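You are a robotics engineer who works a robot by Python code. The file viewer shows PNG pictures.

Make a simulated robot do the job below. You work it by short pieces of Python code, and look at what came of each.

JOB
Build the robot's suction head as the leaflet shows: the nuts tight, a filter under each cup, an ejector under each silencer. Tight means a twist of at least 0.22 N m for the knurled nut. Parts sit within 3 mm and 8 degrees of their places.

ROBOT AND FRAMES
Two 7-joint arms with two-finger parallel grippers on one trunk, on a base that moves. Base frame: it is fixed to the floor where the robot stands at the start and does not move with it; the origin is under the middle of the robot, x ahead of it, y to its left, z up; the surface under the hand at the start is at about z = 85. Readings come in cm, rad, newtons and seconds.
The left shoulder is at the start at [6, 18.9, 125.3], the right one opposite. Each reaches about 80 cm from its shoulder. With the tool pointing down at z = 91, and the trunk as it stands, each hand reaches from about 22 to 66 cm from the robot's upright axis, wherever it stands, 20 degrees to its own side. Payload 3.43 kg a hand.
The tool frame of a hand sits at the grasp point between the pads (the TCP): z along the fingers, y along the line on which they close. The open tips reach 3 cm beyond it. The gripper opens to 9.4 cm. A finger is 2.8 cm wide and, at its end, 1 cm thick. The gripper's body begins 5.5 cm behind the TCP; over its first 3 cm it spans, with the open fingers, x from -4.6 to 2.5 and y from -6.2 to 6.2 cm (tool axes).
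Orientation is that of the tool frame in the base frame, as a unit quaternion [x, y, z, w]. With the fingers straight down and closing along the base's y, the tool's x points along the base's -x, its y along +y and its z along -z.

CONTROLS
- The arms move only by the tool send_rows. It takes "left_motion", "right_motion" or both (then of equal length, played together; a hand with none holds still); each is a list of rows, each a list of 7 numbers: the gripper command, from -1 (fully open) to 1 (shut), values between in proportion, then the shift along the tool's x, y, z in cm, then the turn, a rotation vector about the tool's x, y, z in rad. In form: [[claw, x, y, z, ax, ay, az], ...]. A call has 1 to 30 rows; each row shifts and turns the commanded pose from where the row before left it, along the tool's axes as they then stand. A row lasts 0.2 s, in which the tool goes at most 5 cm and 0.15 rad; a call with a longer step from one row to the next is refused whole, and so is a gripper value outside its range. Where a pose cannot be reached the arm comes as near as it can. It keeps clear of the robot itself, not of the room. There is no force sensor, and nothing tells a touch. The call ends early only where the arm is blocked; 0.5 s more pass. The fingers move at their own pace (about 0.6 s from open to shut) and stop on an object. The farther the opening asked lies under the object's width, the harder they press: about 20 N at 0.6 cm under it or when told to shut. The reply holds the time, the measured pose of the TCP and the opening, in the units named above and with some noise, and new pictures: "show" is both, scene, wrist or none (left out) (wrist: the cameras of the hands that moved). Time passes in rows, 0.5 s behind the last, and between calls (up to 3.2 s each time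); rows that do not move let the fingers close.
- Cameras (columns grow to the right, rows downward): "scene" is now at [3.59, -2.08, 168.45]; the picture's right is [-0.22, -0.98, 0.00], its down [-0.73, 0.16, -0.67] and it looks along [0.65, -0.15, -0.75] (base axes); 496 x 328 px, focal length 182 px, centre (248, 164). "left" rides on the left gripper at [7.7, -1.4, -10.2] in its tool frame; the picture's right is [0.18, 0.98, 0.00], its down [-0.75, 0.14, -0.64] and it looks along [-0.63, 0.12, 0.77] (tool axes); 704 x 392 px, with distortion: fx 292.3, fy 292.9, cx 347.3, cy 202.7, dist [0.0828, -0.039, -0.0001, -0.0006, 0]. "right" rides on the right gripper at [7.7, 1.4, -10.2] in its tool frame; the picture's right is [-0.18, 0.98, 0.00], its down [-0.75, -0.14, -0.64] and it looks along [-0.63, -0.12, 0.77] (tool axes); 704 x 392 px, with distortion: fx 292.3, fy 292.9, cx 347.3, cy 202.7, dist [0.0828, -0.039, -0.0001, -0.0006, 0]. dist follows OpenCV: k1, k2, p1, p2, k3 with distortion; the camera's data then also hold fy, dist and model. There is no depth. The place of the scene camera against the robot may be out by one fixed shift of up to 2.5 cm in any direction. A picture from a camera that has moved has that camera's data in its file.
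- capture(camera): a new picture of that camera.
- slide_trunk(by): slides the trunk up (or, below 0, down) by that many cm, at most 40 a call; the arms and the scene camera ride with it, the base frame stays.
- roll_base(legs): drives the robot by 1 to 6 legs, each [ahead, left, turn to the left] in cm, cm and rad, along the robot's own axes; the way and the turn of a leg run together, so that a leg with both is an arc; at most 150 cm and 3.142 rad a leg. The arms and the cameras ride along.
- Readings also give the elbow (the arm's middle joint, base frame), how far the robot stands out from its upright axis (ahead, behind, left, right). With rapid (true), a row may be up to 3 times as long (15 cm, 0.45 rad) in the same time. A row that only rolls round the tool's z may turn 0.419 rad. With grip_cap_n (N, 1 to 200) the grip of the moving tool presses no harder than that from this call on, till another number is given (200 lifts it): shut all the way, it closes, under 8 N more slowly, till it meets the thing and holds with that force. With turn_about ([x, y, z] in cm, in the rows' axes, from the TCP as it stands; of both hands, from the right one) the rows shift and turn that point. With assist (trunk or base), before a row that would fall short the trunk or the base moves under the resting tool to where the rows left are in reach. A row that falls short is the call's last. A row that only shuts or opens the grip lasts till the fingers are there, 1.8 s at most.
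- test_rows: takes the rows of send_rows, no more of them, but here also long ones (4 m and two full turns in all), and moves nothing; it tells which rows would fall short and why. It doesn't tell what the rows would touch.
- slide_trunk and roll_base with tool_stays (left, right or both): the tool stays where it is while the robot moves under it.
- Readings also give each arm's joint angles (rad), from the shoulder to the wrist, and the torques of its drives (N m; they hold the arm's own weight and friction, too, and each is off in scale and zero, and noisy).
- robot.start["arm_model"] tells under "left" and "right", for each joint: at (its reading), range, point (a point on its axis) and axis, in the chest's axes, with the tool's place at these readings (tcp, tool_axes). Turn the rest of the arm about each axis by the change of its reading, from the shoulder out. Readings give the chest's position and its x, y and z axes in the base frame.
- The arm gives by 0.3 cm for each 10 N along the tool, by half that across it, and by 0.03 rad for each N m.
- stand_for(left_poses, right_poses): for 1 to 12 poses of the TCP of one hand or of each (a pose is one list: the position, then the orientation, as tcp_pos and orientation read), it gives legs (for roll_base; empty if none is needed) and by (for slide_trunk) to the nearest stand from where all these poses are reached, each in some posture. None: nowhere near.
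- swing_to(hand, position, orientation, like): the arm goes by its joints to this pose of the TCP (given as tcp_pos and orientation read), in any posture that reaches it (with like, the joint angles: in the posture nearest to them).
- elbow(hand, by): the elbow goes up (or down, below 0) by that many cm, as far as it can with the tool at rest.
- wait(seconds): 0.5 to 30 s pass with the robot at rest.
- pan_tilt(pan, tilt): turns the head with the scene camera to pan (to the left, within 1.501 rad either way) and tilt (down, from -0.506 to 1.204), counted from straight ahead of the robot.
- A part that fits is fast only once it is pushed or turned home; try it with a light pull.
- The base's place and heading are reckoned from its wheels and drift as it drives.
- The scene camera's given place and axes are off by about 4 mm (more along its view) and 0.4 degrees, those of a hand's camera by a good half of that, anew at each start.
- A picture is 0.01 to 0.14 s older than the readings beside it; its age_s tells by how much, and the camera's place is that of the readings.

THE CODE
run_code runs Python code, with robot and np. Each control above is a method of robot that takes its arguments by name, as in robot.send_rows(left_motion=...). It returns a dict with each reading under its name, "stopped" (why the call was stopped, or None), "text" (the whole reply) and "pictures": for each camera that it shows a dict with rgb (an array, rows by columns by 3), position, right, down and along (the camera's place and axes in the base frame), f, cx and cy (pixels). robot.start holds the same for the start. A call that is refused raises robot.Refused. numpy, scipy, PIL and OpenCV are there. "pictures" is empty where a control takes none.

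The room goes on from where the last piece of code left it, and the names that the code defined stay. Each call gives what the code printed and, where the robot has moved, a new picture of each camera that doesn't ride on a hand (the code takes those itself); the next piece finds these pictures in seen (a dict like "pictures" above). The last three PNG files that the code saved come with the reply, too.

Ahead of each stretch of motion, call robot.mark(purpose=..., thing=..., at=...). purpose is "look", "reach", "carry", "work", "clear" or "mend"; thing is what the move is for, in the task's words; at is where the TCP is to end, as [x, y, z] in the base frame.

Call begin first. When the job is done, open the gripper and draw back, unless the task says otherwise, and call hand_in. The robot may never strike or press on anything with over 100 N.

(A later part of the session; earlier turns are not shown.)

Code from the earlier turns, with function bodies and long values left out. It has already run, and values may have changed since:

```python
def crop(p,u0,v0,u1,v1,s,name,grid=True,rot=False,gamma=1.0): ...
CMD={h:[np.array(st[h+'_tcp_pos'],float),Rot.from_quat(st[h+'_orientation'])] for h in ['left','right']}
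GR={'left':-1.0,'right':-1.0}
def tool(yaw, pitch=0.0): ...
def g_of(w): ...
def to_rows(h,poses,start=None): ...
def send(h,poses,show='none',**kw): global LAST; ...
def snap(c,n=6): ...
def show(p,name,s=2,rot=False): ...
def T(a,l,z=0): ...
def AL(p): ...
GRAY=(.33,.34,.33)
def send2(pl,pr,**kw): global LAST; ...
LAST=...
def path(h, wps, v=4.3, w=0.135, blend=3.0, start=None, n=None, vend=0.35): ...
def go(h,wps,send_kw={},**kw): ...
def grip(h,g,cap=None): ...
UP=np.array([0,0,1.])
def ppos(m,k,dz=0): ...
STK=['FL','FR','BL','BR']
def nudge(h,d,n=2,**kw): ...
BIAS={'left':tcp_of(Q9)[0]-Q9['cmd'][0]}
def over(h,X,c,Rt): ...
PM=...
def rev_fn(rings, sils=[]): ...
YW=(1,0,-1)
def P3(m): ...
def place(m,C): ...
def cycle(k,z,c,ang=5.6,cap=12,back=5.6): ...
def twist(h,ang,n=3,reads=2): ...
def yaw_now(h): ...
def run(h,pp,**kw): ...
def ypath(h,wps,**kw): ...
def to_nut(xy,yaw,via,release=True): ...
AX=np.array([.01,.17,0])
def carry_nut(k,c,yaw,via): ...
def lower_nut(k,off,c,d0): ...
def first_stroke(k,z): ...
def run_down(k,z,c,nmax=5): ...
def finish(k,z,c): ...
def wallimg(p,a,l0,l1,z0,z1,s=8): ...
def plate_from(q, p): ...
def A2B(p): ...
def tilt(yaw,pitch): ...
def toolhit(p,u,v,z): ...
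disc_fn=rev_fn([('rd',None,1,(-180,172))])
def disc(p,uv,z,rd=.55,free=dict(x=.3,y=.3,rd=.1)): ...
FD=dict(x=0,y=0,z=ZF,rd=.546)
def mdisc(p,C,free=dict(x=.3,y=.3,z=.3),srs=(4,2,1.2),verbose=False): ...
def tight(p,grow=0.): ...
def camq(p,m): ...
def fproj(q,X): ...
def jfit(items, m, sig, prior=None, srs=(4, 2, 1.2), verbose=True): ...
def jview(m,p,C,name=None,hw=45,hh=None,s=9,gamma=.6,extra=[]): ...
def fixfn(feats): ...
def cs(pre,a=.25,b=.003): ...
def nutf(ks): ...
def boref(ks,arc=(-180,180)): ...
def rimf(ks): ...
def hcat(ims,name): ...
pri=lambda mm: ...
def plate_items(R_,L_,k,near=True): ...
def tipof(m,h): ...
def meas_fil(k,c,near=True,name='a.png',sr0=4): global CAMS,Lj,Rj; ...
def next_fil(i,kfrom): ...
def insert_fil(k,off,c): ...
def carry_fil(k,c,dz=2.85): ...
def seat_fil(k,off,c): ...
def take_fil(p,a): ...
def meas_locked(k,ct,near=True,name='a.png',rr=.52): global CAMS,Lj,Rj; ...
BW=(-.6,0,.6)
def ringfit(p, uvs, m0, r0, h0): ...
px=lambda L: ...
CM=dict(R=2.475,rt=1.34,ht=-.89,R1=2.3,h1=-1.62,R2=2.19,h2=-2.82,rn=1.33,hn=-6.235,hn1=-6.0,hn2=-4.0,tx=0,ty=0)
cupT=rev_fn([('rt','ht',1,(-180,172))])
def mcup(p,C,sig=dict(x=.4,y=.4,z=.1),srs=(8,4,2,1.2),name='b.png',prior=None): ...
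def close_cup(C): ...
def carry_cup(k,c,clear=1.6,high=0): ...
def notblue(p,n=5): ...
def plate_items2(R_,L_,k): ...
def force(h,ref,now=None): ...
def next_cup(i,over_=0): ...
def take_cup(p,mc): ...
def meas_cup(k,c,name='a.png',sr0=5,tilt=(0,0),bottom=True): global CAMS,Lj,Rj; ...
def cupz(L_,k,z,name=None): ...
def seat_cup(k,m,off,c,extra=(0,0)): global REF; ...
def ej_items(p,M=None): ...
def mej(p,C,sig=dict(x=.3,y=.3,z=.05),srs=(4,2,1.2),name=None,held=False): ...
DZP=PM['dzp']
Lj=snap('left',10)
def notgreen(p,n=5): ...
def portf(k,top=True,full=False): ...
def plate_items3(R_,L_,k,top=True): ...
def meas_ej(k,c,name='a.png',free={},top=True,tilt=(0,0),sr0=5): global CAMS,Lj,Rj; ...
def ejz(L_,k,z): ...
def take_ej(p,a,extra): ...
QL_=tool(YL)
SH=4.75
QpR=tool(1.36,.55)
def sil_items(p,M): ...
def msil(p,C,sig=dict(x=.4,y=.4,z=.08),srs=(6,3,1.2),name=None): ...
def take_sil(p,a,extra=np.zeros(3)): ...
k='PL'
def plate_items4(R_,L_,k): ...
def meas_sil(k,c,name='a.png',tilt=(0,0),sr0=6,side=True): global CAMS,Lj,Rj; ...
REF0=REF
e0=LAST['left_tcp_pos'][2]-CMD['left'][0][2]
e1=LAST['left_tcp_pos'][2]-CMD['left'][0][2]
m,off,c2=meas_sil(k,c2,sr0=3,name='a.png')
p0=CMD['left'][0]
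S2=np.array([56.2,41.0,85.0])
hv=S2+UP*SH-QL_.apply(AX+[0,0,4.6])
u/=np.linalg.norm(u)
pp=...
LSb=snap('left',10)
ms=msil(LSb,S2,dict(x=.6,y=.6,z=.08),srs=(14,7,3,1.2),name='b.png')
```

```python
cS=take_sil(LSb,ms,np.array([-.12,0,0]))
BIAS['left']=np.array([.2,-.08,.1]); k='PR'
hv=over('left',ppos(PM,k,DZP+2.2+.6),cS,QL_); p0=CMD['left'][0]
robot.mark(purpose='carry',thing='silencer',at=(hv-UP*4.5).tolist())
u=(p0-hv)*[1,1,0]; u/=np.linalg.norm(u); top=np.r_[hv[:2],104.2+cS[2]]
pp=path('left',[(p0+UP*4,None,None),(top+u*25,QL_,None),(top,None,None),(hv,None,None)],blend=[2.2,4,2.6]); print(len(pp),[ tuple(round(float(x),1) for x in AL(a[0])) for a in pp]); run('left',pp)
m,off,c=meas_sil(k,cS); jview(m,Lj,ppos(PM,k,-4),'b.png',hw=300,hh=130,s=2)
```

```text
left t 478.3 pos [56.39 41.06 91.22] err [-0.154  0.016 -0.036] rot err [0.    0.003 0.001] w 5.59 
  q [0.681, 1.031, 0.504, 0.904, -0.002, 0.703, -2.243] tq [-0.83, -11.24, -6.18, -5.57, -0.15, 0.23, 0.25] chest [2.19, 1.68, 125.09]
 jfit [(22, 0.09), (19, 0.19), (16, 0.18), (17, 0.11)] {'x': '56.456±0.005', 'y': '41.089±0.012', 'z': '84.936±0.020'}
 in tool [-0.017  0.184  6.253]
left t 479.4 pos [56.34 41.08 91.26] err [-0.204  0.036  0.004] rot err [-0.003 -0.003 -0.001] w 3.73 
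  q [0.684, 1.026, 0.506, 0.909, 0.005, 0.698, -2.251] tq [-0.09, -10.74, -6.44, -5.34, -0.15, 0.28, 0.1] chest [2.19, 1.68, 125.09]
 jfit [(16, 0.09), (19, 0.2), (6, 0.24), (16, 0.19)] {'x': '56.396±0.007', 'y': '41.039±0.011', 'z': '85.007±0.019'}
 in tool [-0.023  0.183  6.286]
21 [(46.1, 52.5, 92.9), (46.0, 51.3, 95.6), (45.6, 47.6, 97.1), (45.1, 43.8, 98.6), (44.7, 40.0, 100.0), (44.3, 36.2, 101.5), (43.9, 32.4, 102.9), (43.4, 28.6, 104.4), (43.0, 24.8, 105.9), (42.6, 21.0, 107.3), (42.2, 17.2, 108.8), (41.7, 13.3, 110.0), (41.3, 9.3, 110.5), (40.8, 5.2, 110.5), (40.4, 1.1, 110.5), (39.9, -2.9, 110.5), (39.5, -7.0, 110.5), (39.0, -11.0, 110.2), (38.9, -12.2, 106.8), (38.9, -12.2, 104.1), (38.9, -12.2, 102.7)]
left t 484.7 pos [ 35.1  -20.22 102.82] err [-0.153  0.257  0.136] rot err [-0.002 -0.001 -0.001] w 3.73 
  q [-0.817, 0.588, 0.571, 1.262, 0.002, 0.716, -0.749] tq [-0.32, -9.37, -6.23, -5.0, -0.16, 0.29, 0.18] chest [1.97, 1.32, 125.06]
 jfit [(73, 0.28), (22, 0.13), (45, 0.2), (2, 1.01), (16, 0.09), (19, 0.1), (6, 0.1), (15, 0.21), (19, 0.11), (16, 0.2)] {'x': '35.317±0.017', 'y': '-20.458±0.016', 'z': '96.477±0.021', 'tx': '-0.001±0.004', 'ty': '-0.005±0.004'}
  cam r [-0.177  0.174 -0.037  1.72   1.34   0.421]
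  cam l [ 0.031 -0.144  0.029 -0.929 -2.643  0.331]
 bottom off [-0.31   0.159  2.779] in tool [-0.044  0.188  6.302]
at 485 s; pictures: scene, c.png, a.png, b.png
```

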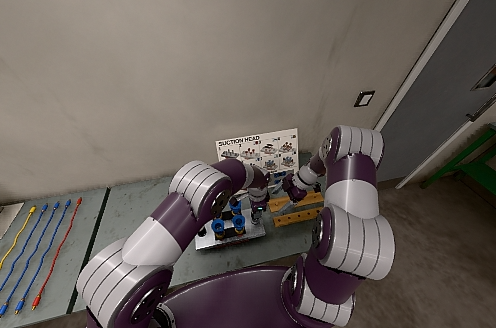

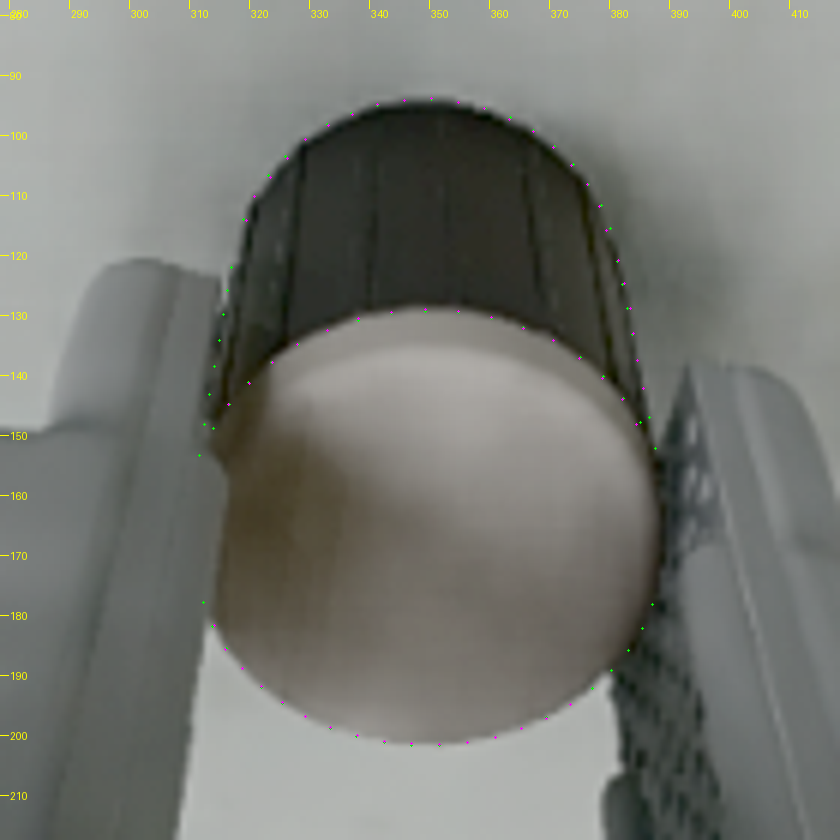

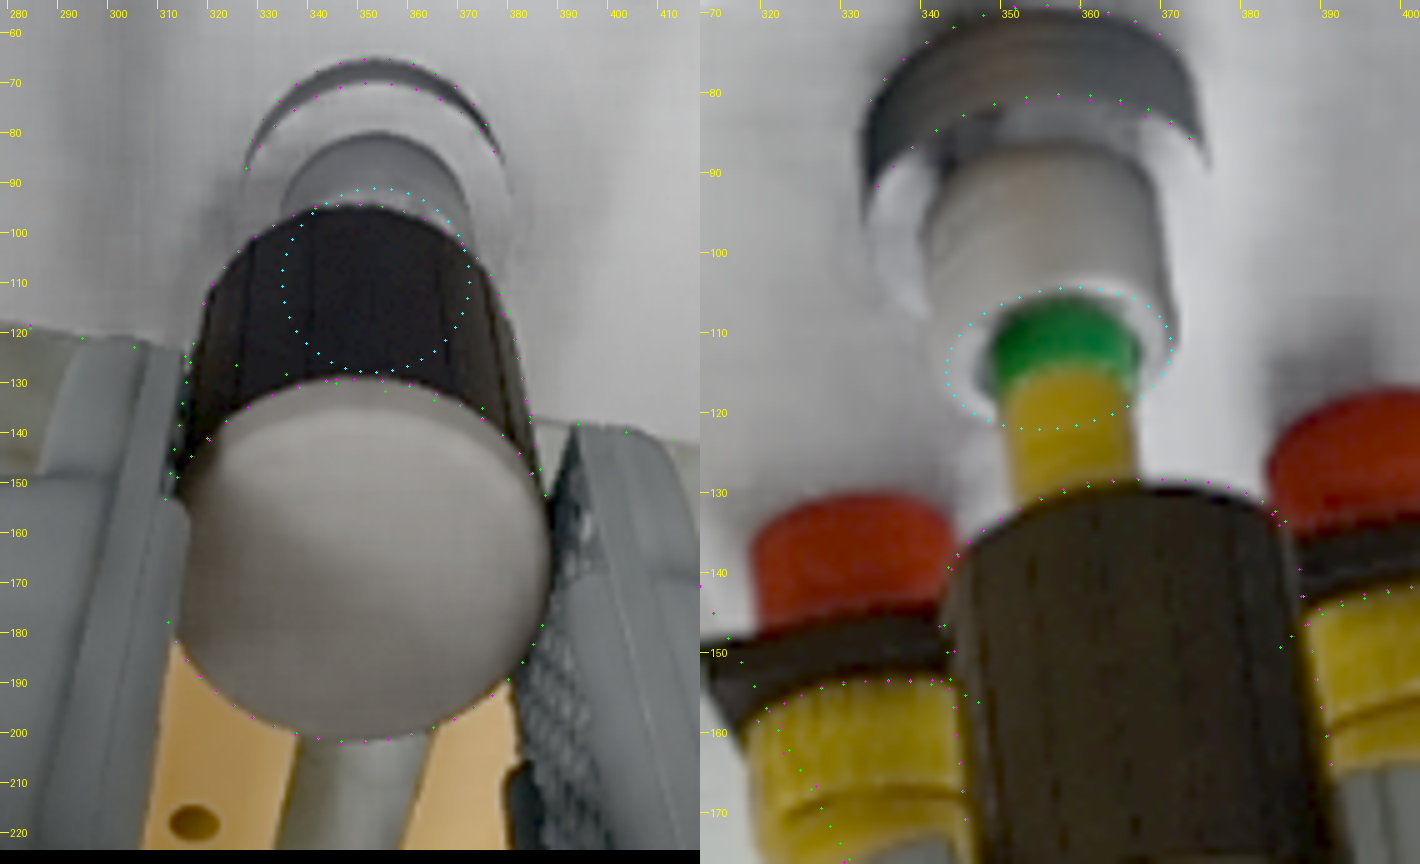

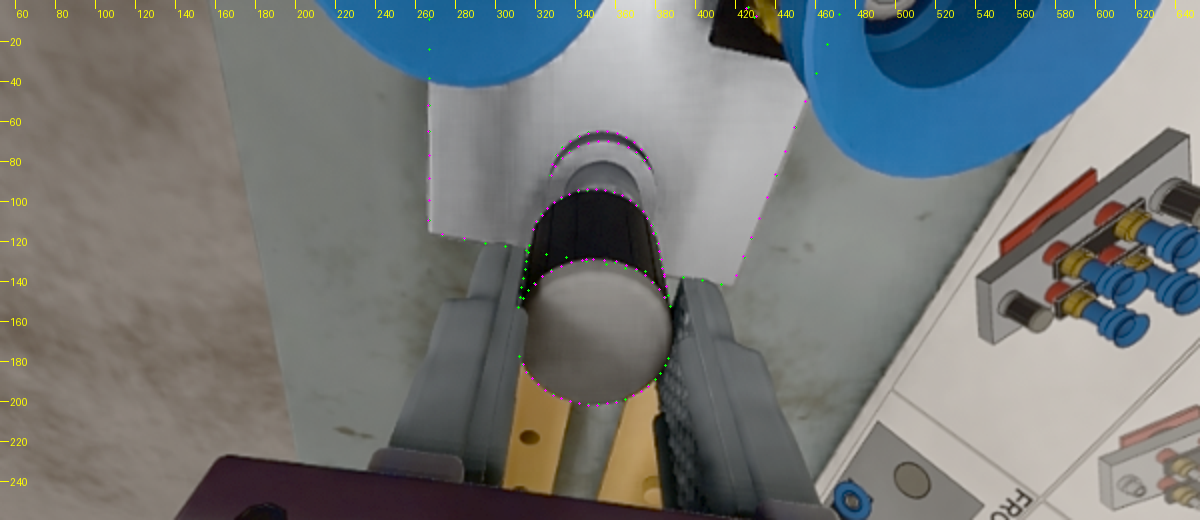

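```python
REF=LAST; p0=CMD['left'][0]; lat=np.array([.25,-.07,0])
go('left',[(p0+lat-UP*.3,None,None),(p0+lat+UP*(.45-off[2]),None,None)],v=.9,blend=.2); F=force('left',REF)
m,off,c=meas_sil(k,c,tilt=(m['tx'],m['ty']),sr0=4)
```

```text
left t 486.0 pos [ 35.43 -20.44 100.45] err [-0.073  0.107  0.095] rot err [ 0.     0.    -0.001] w 3.73 
  q [-0.812, 0.649, 0.576, 1.229, 0.0, 0.684, -0.752] tq [-0.63, -10.12, -6.13, -5.37, -0.16, 0.13, 0.13] chest [1.97, 1.32, 125.06]
  force on the part ~ [ 0.4 -0.7  0.1]
 jfit [(83, 0.32), (11, 0.09), (42, 0.2), (0, None), (17, 0.11), (17, 0.18), (6, 0.1), (15, 0.2), (19, 0.23), (16, 0.21)] {'x': '35.649±0.014', 'y': '-20.610±0.014', 'z': '94.181±0.020', 'tx': '-0.000±0.004', 'ty': '-0.005±0.004'}
  cam r [-0.206  0.183 -0.101  3.74  -0.381 -0.002]
  cam l [ 0.019 -0.09  -0.007 -0.211 -3.321 -0.345]
 bottom off [0.022 0.007 0.483] in tool [-0.051  0.19   6.312]
at 486 s; pictures: scene, a.png
```

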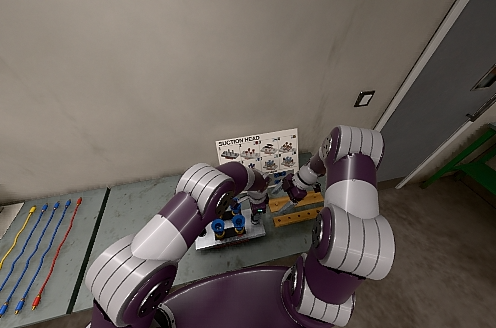

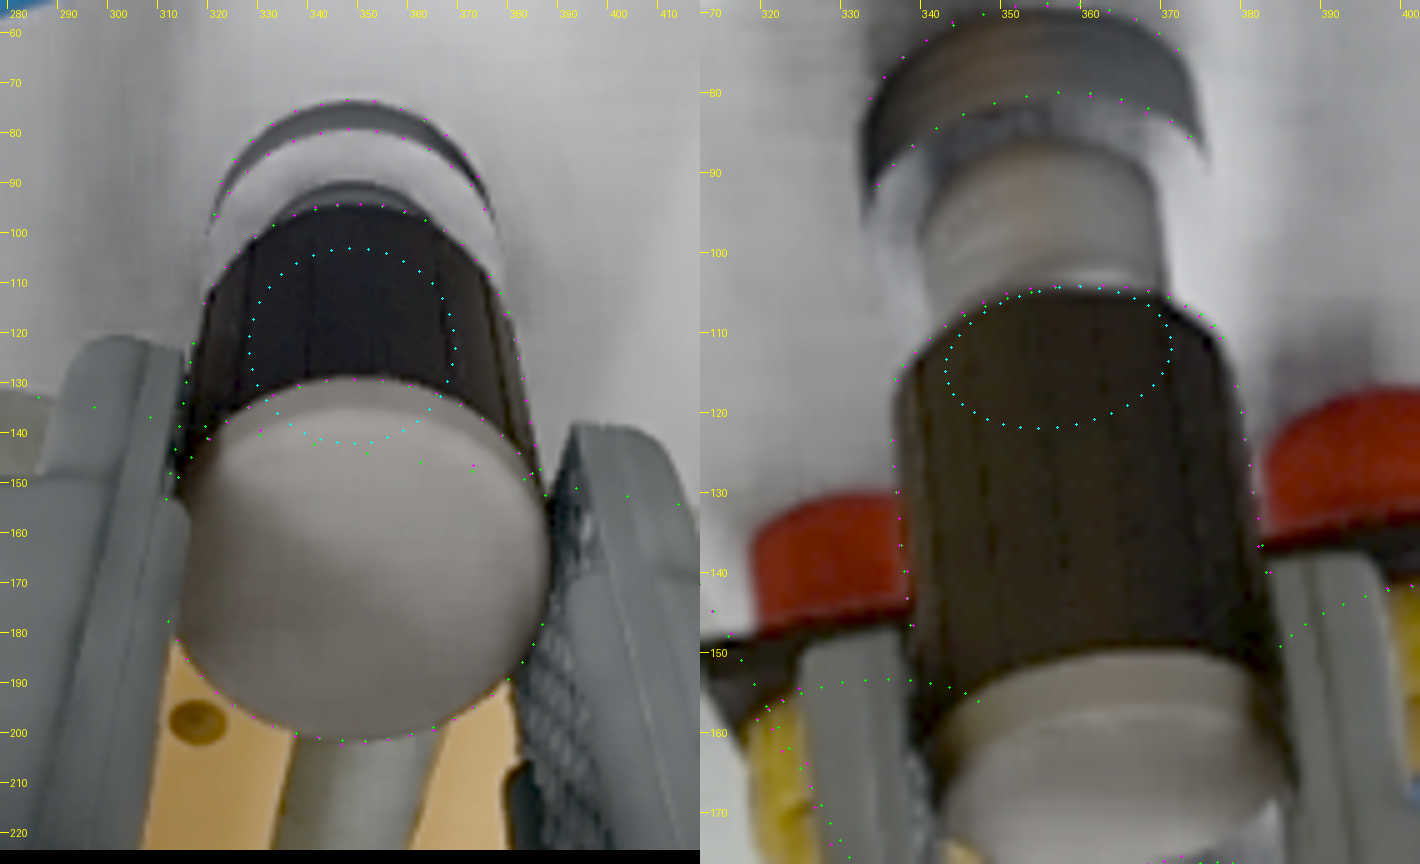

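```python
REF0=LAST; p0=CMD['left'][0]
go('left',[(p0+np.array([-.02,0,-.7-off[2]]),None,None)],v=.55); F=force('left',REF0)
m,off,c2=meas_sil(k,c,tilt=(m['tx'],m['ty']),sr0=4,name=None or 'c.png')
assert off[2]<-.4 and abs(c2[2]-c[2])<.12
robot.mark(purpose='work',thing='silencer',at=(CMD['left'][0]+UP*(-1.7-off[2])).tolist())
e0=LAST['left_tcp_pos'][2]-CMD['left'][0][2]; p0=CMD['left'][0]; d=1.7+off[2]+.55; lat=-np.r_[off[:2],0]*.7
send('left',[(p0,QL_,1.0)]+[(p0+lat*s-UP*d*s,QL_,1.0) for s in (.2,.45,.7,.9,1)],grip_cap_n=200); F=force('left',REF0)
m,off,c2=meas_sil(k,c2,sr0=3,name='b.png')
assert off[2]<-1.6
e1=LAST['left_tcp_pos'][2]-CMD['left'][0][2]
nudge('left',[0,0,e1-e0+.28],n=2); force('left',REF0)
m,off,c2=meas_sil(k,c2,sr0=3)
```

```text
left t 487.2 pos [ 35.51 -20.52  99.15] err [ 0.027  0.027 -0.023] rot err [ 0.     0.    -0.001] w 3.73 
  q [-0.812, 0.677, 0.581, 1.215, 0.0, 0.665, -0.752] tq [-0.64, -9.96, -6.31, -5.27, -0.11, 0.02, 0.11] chest [1.98, 1.32, 125.06]
  force on the part ~ [ 0.1 -0.5 -0.6]
 jfit [(82, 0.29), (11, 0.12), (42, 0.2), (1, 0.14), (16, 0.14), (19, 0.14), (6, 0.18), (15, 0.22), (17, 0.18), (15, 0.21)] {'x': '35.672±0.013', 'y': '-20.668±0.012', 'z': '92.977±0.019', 'tx': '0.001±0.004', 'ty': '-0.002±0.004'}
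  cam r [-0.21   0.2   -0.093  2.853 -0.052 -0.675]
  cam l [-0.057 -0.061  0.049 -0.295 -3.056 -0.886]
 bottom off [ 0.045 -0.051 -0.721] in tool [-0.052  0.189  6.315]
left t 488.6 pos [ 35.45 -20.4   98.3 ] err [-0.001  0.111  0.656] rot err [-0.002 -0.001 -0.001] w 3.69 
  q [-0.812, 0.703, 0.586, 1.201, 0.0, 0.648, -0.752] tq [-0.84, -5.32, -3.13, -2.33, -0.05, -0.38, 0.12] chest [1.88, 1.44, 125.07]
  force on the part ~ [  0.7  -1.8 -13.1]
 jfit [(84, 0.3), (13, 0.28), (41, 0.18), (2, 0.2), (15, 0.13), (19, 0.2), (6, 0.25), (14, 0.21), (17, 0.36), (16, 0.2)] {'x': '35.647±0.012', 'y': '-20.628±0.012', 'z': '92.019±0.021', 'tx': '-0.001±0.004', 'ty': '-0.006±0.004'}
  cam r [-0.144  0.128 -0.037  3.193 -0.905 -0.974]
  cam l [ 0.027 -0.114  0.058 -0.286 -3.785 -0.659]
 bottom off [ 0.02  -0.011 -1.679] in tool [-0.049  0.192  6.297]
left t 489.2 pos [ 35.45 -20.4   98.3 ] err [-0.001  0.111 -0.303] rot err [-0.002 -0.001 -0.001] w 3.69 
  q [-0.813, 0.693, 0.59, 1.211, 0.0, 0.642, -0.752] tq [-1.09, -11.59, -7.01, -5.46, -0.18, 1.09, 0.23] chest [2.06, 1.29, 124.97]
  force on the part ~ [-3.1  3.1  7.3]
 jfit [(83, 0.28), (14, 0.35), (40, 0.12), (2, 0.34), (15, 0.15), (19, 0.19), (6, 0.28), (14, 0.22), (16, 0.27), (16, 0.24)] {'x': '35.646±0.013', 'y': '-20.632±0.012', 'z': '92.001±0.020', 'tx': '-0.000±0.004', 'ty': '-0.006±0.004'}
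  cam r [-0.094  0.222 -0.132  1.87  -0.544  2.228]
  cam l [ 0.032 -0.121  0.048  0.026 -3.636 -0.715]
 bottom off [ 0.019 -0.015 -1.697] in tool [-0.05   0.194  6.303]
at 489 s; pictures: scene, c.png, b.png, a.png
```

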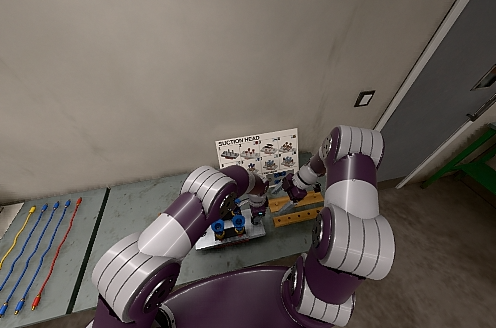

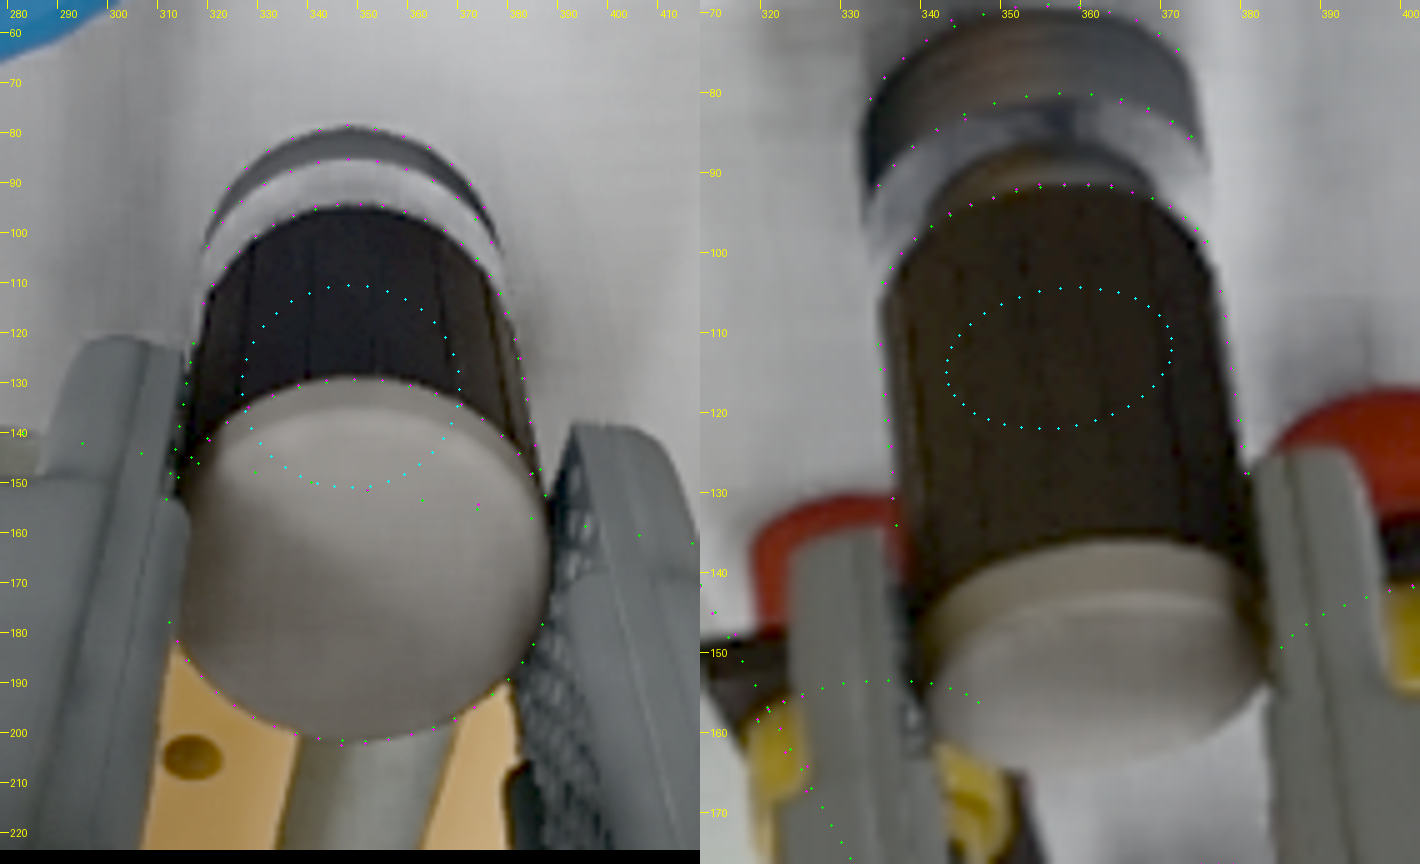

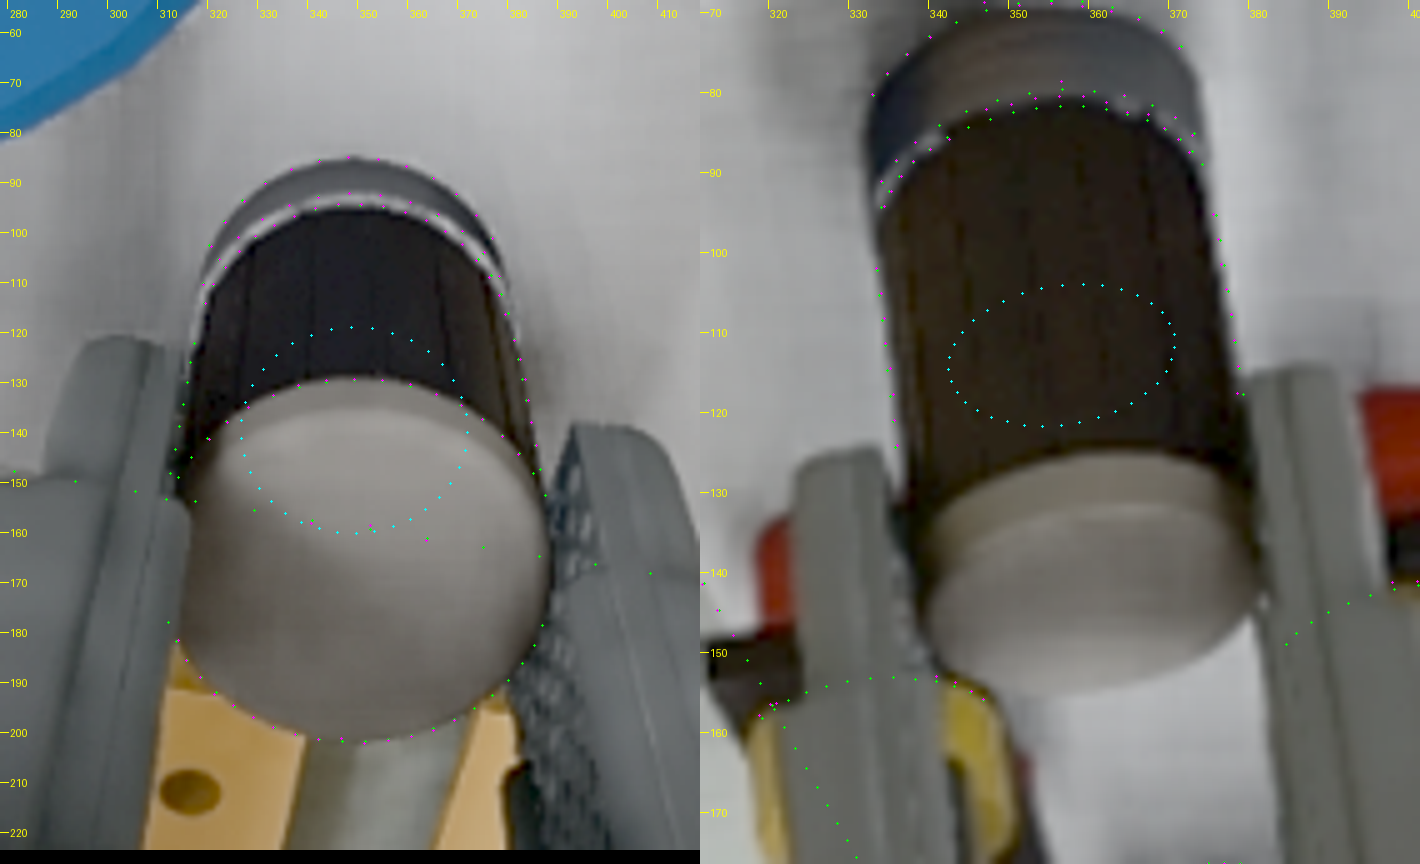

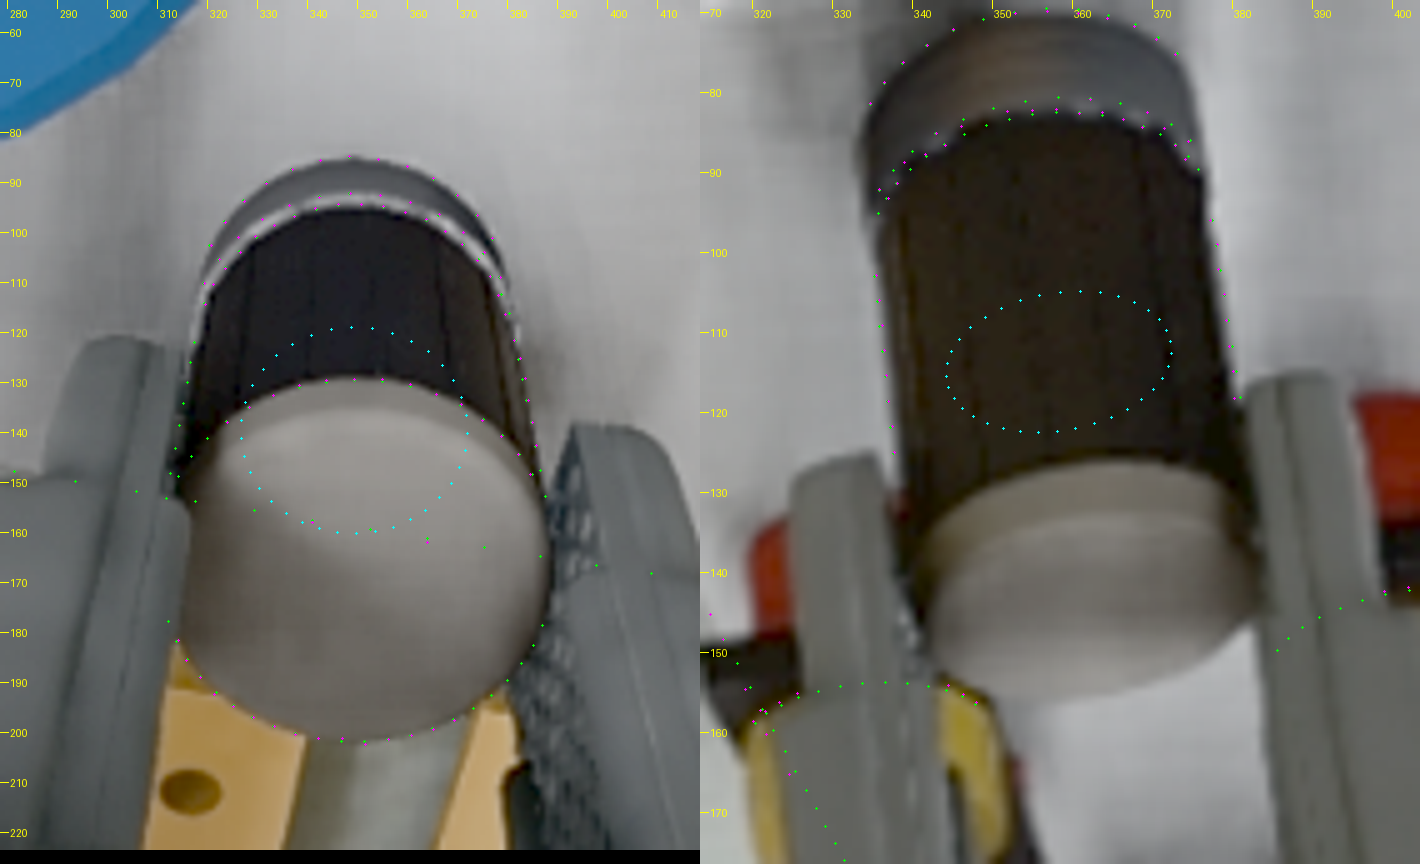

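```python
p0=CMD['left'][0]; endL=T(38.5,0.5,121); endR=T(38.5,-28,112)
g0=GR['left']; GR['left']=g_of(5.0)
ppL=path('left',[(p0+UP*11,None,g_of(6.0)),(endL,None,-1.0)],blend=3.5); GR['left']=g0
ppR=path('right',[(endR,QpR,-1.0)],n=len(ppL))
print([tuple(round(float(x),1) for x in AL(a[0])) for a in ppL])
r=robot.test_rows(left_motion=to_rows('left',ppL),right_motion=to_rows('right',ppR)); print(r['text']); assert 'every row' in r['text']
robot.mark(purpose='clear',thing='silencer',at=endL.tolist())
grip('left',g_of(5.0)); send2(ppL,ppR)
LF=snap('left',12); RFi=snap('right',12); crop(LF,230,0,470,200,6,'a.png',gamma=.6,rot=True,grid=False); crop(RFi,250,30,470,250,5,'b.png',gamma=.7,rot=True,grid=False)
SF=snap('scene',8); show(SF,'c.png',s=3)
```

```text
[(39.1, -12.2, 100.2), (39.1, -12.2, 103.1), (39.1, -12.2, 107.0), (39.0, -10.8, 110.6), (38.9, -8.1, 113.3), (38.8, -5.2, 115.9), (38.6, -2.4, 118.4), (38.5, -0.5, 120.1), (38.5, 0.5, 121.0)]
right hand would fall short: row 8, 9 (row 8: joint 6 at its end (1 is at the shoulder); short by 0.7 cm and 0.0 rad; another posture of the arm reaches the last pose; with assist the robot looks for a place from which the rows are in reach)
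Traceback (most recent call last):
  File "code186", line 7, in <module>
    r=robot.test_rows(left_motion=to_rows('left',ppL),right_motion=to_rows('right',ppR)); print(r['text']); assert 'every row' in r['text']
                                                                                                                   ^^^^^^^^^^^^^^^^^^^^^^^^
AssertionError
at 489 s; pictures: scene
```

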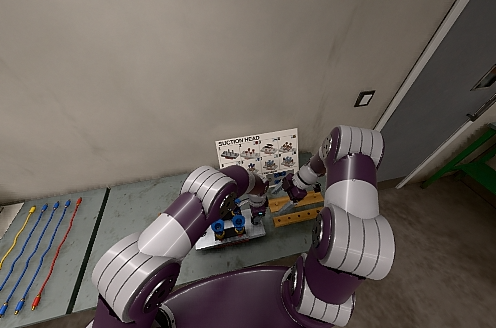

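```python
ppR=path('right',[(endR,tool(1.36,.33),-1.0)],n=len(ppL))
r=robot.test_rows(left_motion=to_rows('left',ppL),right_motion=to_rows('right',ppR)); print(r['text']); assert 'every row' in r['text']
robot.mark(purpose='clear',thing='silencer',at=endL.tolist())
grip('left',g_of(5.0)); send2(ppL,ppR)
LF=snap('left',12); RFi=snap('right',12); crop(LF,230,0,470,200,6,'a.png',gamma=.6,rot=True,grid=False); crop(RFi,250,50,470,260,5,'b.png',gamma=.7,rot=True,grid=False)
SF=snap('scene',8); show(SF,'c.png',s=3)
```

```text
every row is in reach
left t 490.3 pos [ 35.43 -20.46  98.56] err [-0.021  0.051 -0.043] rot err [-0.002 -0.001 -0.001] w 5.01 
  q [-0.813, 0.689, 0.586, 1.211, 0.0, 0.649, -0.75] tq [-0.03, -10.2, -6.09, -4.86, -0.15, 0.04, 0.11] chest [2.03, 1.31, 125.09]
left t 493.1 pos [ 37.65  -8.13 120.93] err [-0.015 -0.141 -0.07 ] rot err [ 0.004  0.001 -0.001] w 9.13 
  q [-0.588, 0.11, 0.443, 1.625, -0.003, 0.967, -0.976] tq [-0.57, -5.95, -5.37, -6.64, -0.2, 0.16, 0.1] chest [2.06, 1.44, 126.68]
right t 493.1 pos [ 31.54 -35.72 112.01] err [0.15 0.07 0.01] rot err [-0.001  0.004 -0.003] w 9.29 
  q [0.524, 0.075, 0.798, 1.571, 0.361, 0.901, -2.351] tq [0.04, -9.99, -8.5, -3.68, 0.19, 0.28, -0.01] chest [2.06, 1.44, 126.68]
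at 493 s; pictures: scene, a.png, b.png, c.png
```

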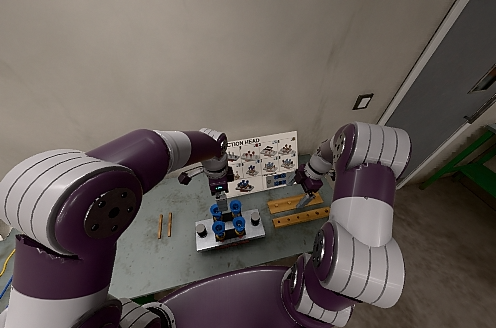

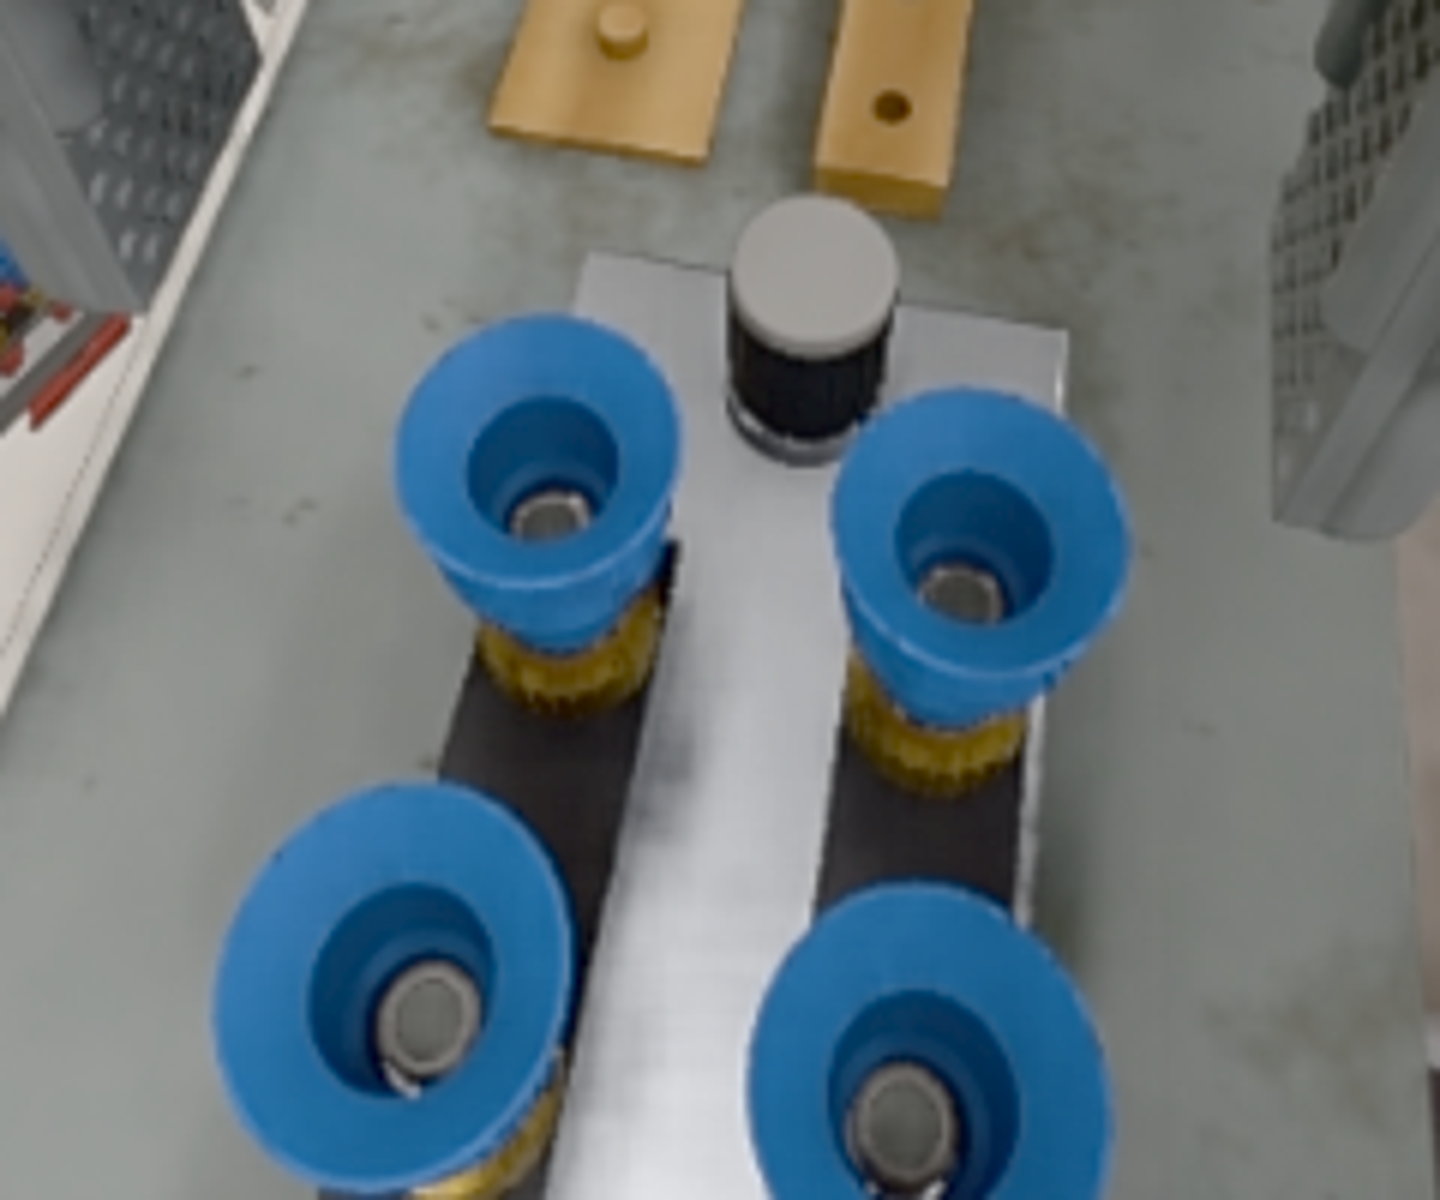

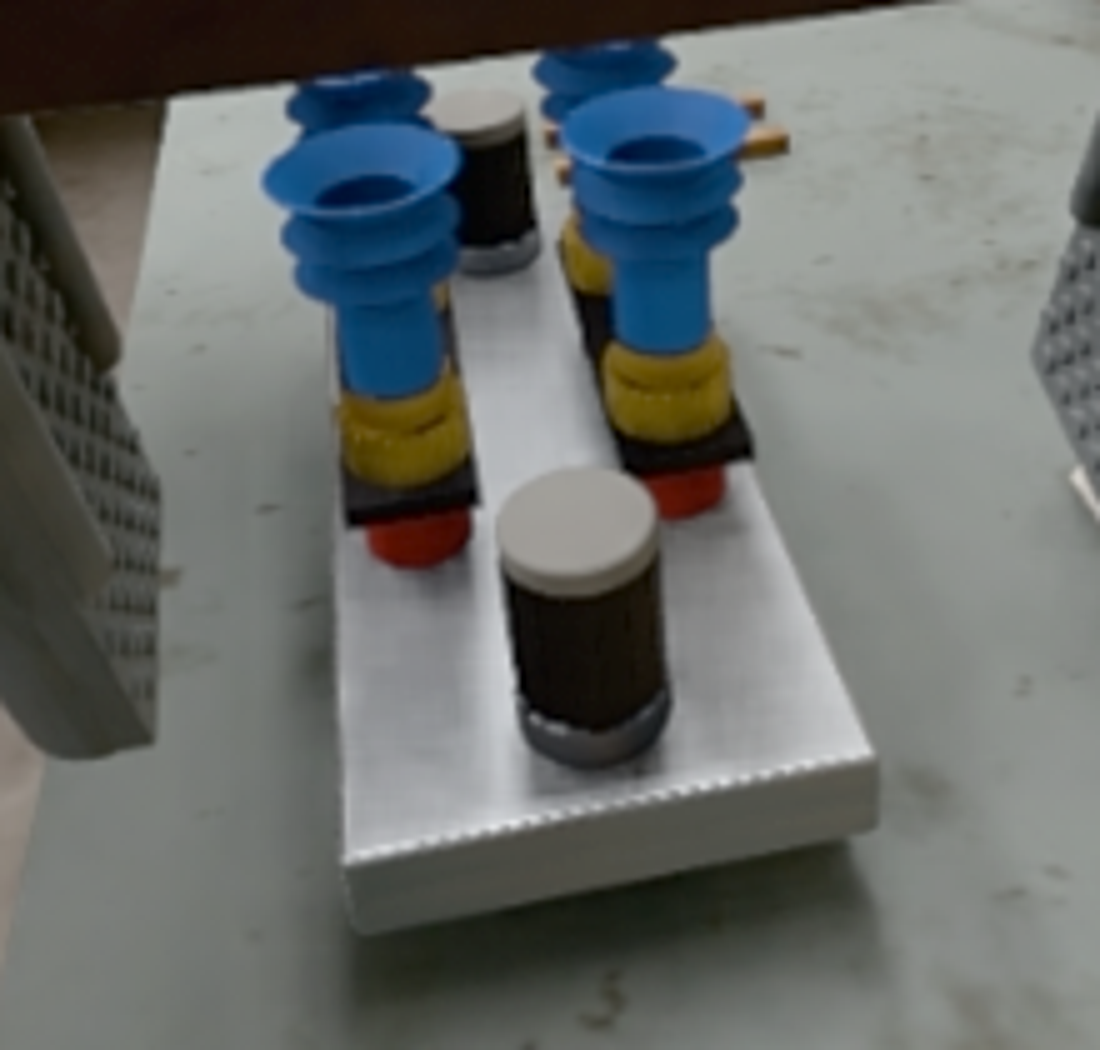

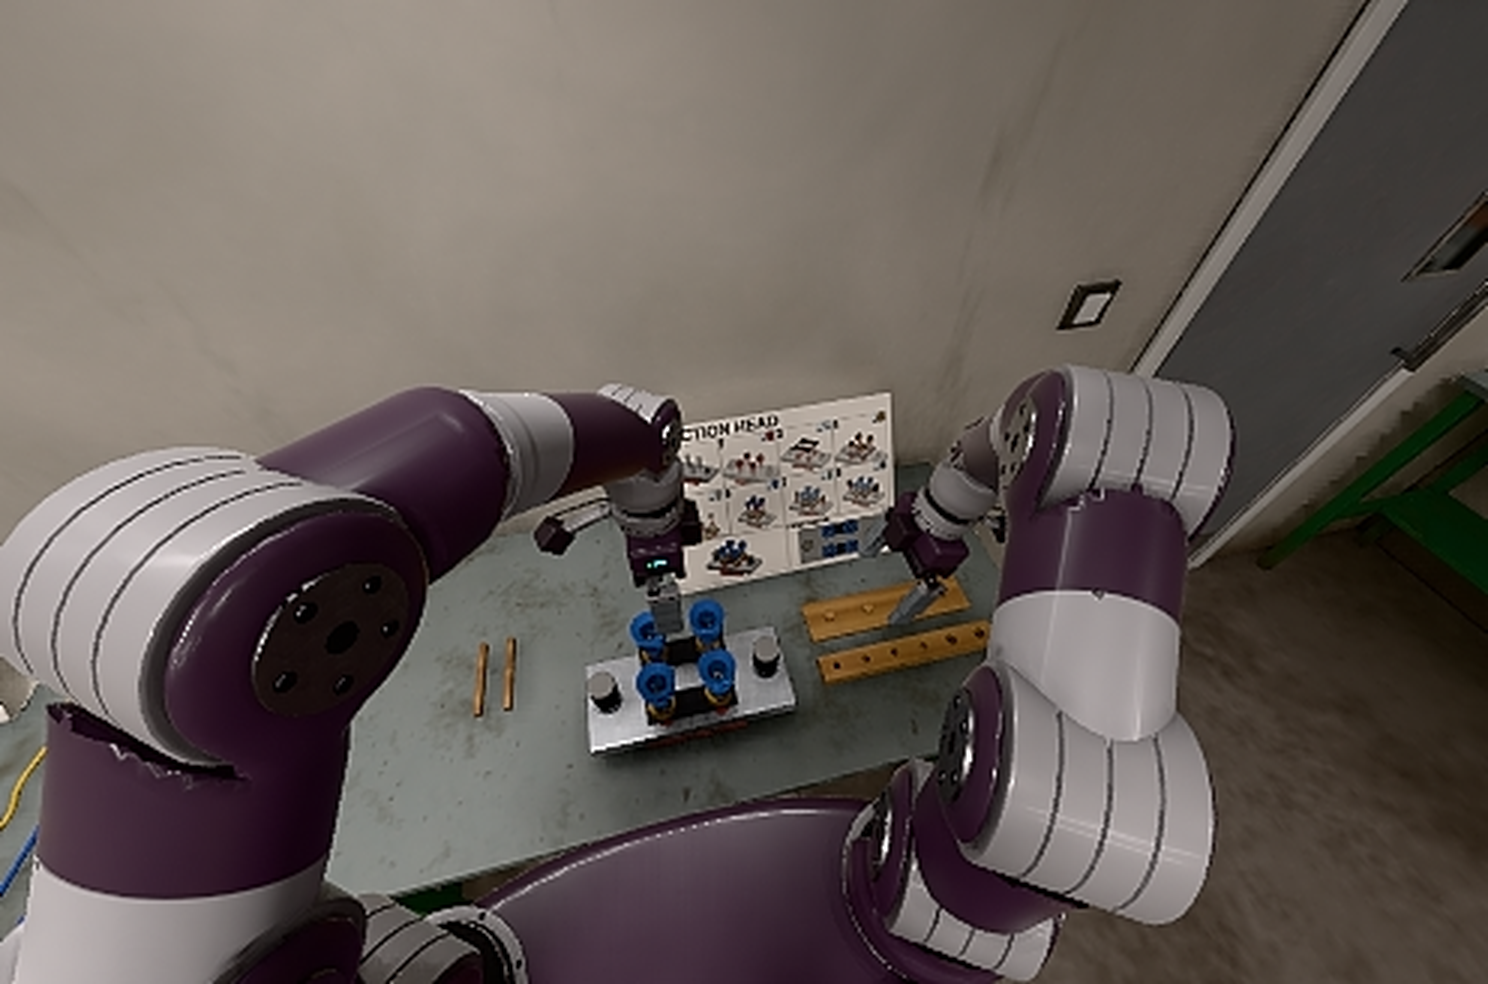

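```python
M=tight(LF); MR=tight(RFi)
IP=[(LF,fixfn([f_ for f_ in nutf(['FR','BR']) if f_[2]>1.5]),YW,M&notblue(LF)),(LF,fixfn(portf('PR',False)+['edges']),GRAY,M&notblue(LF)),
    (RFi,fixfn([f_ for f_ in nutf(['FR','BR']) if f_[2]>1.5]),YW,MR&notblue(RFi)),(RFi,fixfn(portf('PR',False)+portf('PL',False)+['edges']),GRAY,MR&notblue(RFi))]
m0=jfit(IP,{},{**cs('l',.25),**cs('r',.25)},srs=(5,3,1.2))
for kk in STK:
    a=jfit([(LF,cupT,(0,.7,.3),M),(LF,rev_fn([('R',None,-1,(100,260))]),BW,M)],place({**m0,**CM},ppos(PM,kk,4.6)),dict(x=.3,y=.3,z=.1),srs=(3,1.2),verbose=False)
    b=jfit([(LF,disc_fn,GRAY,M&notblue(LF,3))],place({**m0,**FD},ppos(PM,kk,1.09)),dict(x=.3,y=.3,z=.02),srs=(2,1.2),verbose=False) if kk[1]=='L' else None
    print(kk,'cup lip off',P3(a)-ppos(PM,kk,4.6),'filter off',None if b is None else P3(b)-ppos(PM,kk,1.09))
ex=[(ppos(PM,kk,1.09),.546) for kk in STK]+[(ppos(PM,kk,4.6),2.475) for kk in STK]+[(ppos(PM,'PR',DZP-1.7+4.76),1.86)]
jview(m0,LF,ppos(PM,'FR',3)/2+ppos(PM,'BL',3)/2,'a.png',hw=95,hh=95,s=6,extra=ex)
jview(m0,RFi,ppos(PM,'FR',-3)/2+ppos(PM,'BR',-3)/2,'b.png',hw=85,hh=95,s=6,extra=[(ppos(PM,kk,DZP-1.7+4.76),1.86) for kk in ('PL','PR')]+[(ppos(PM,kk,4.6),2.475) for kk in STK])
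```

```text
jfit [(21, 0.28), (37, 0.24), (26, 0.07), (79, 0.21)] {}
  cam r [-0.16   0.147 -0.211  2.79  -0.583  1.359]
  cam l [ 0.104  0.024  0.287 -1.301  1.332  0.333]
FL cup lip off [-0.04   0.046  0.098] filter off [ 0.003 -0.029  0.   ]
FR cup lip off [-0.051  0.034  0.059] filter off None
BL cup lip off [-0.018  0.053  0.136] filter off [-0.045 -0.004  0.   ]
BR cup lip off [-0.024  0.014  0.063] filter off None
at 493 s; pictures: a.png, b.png
```

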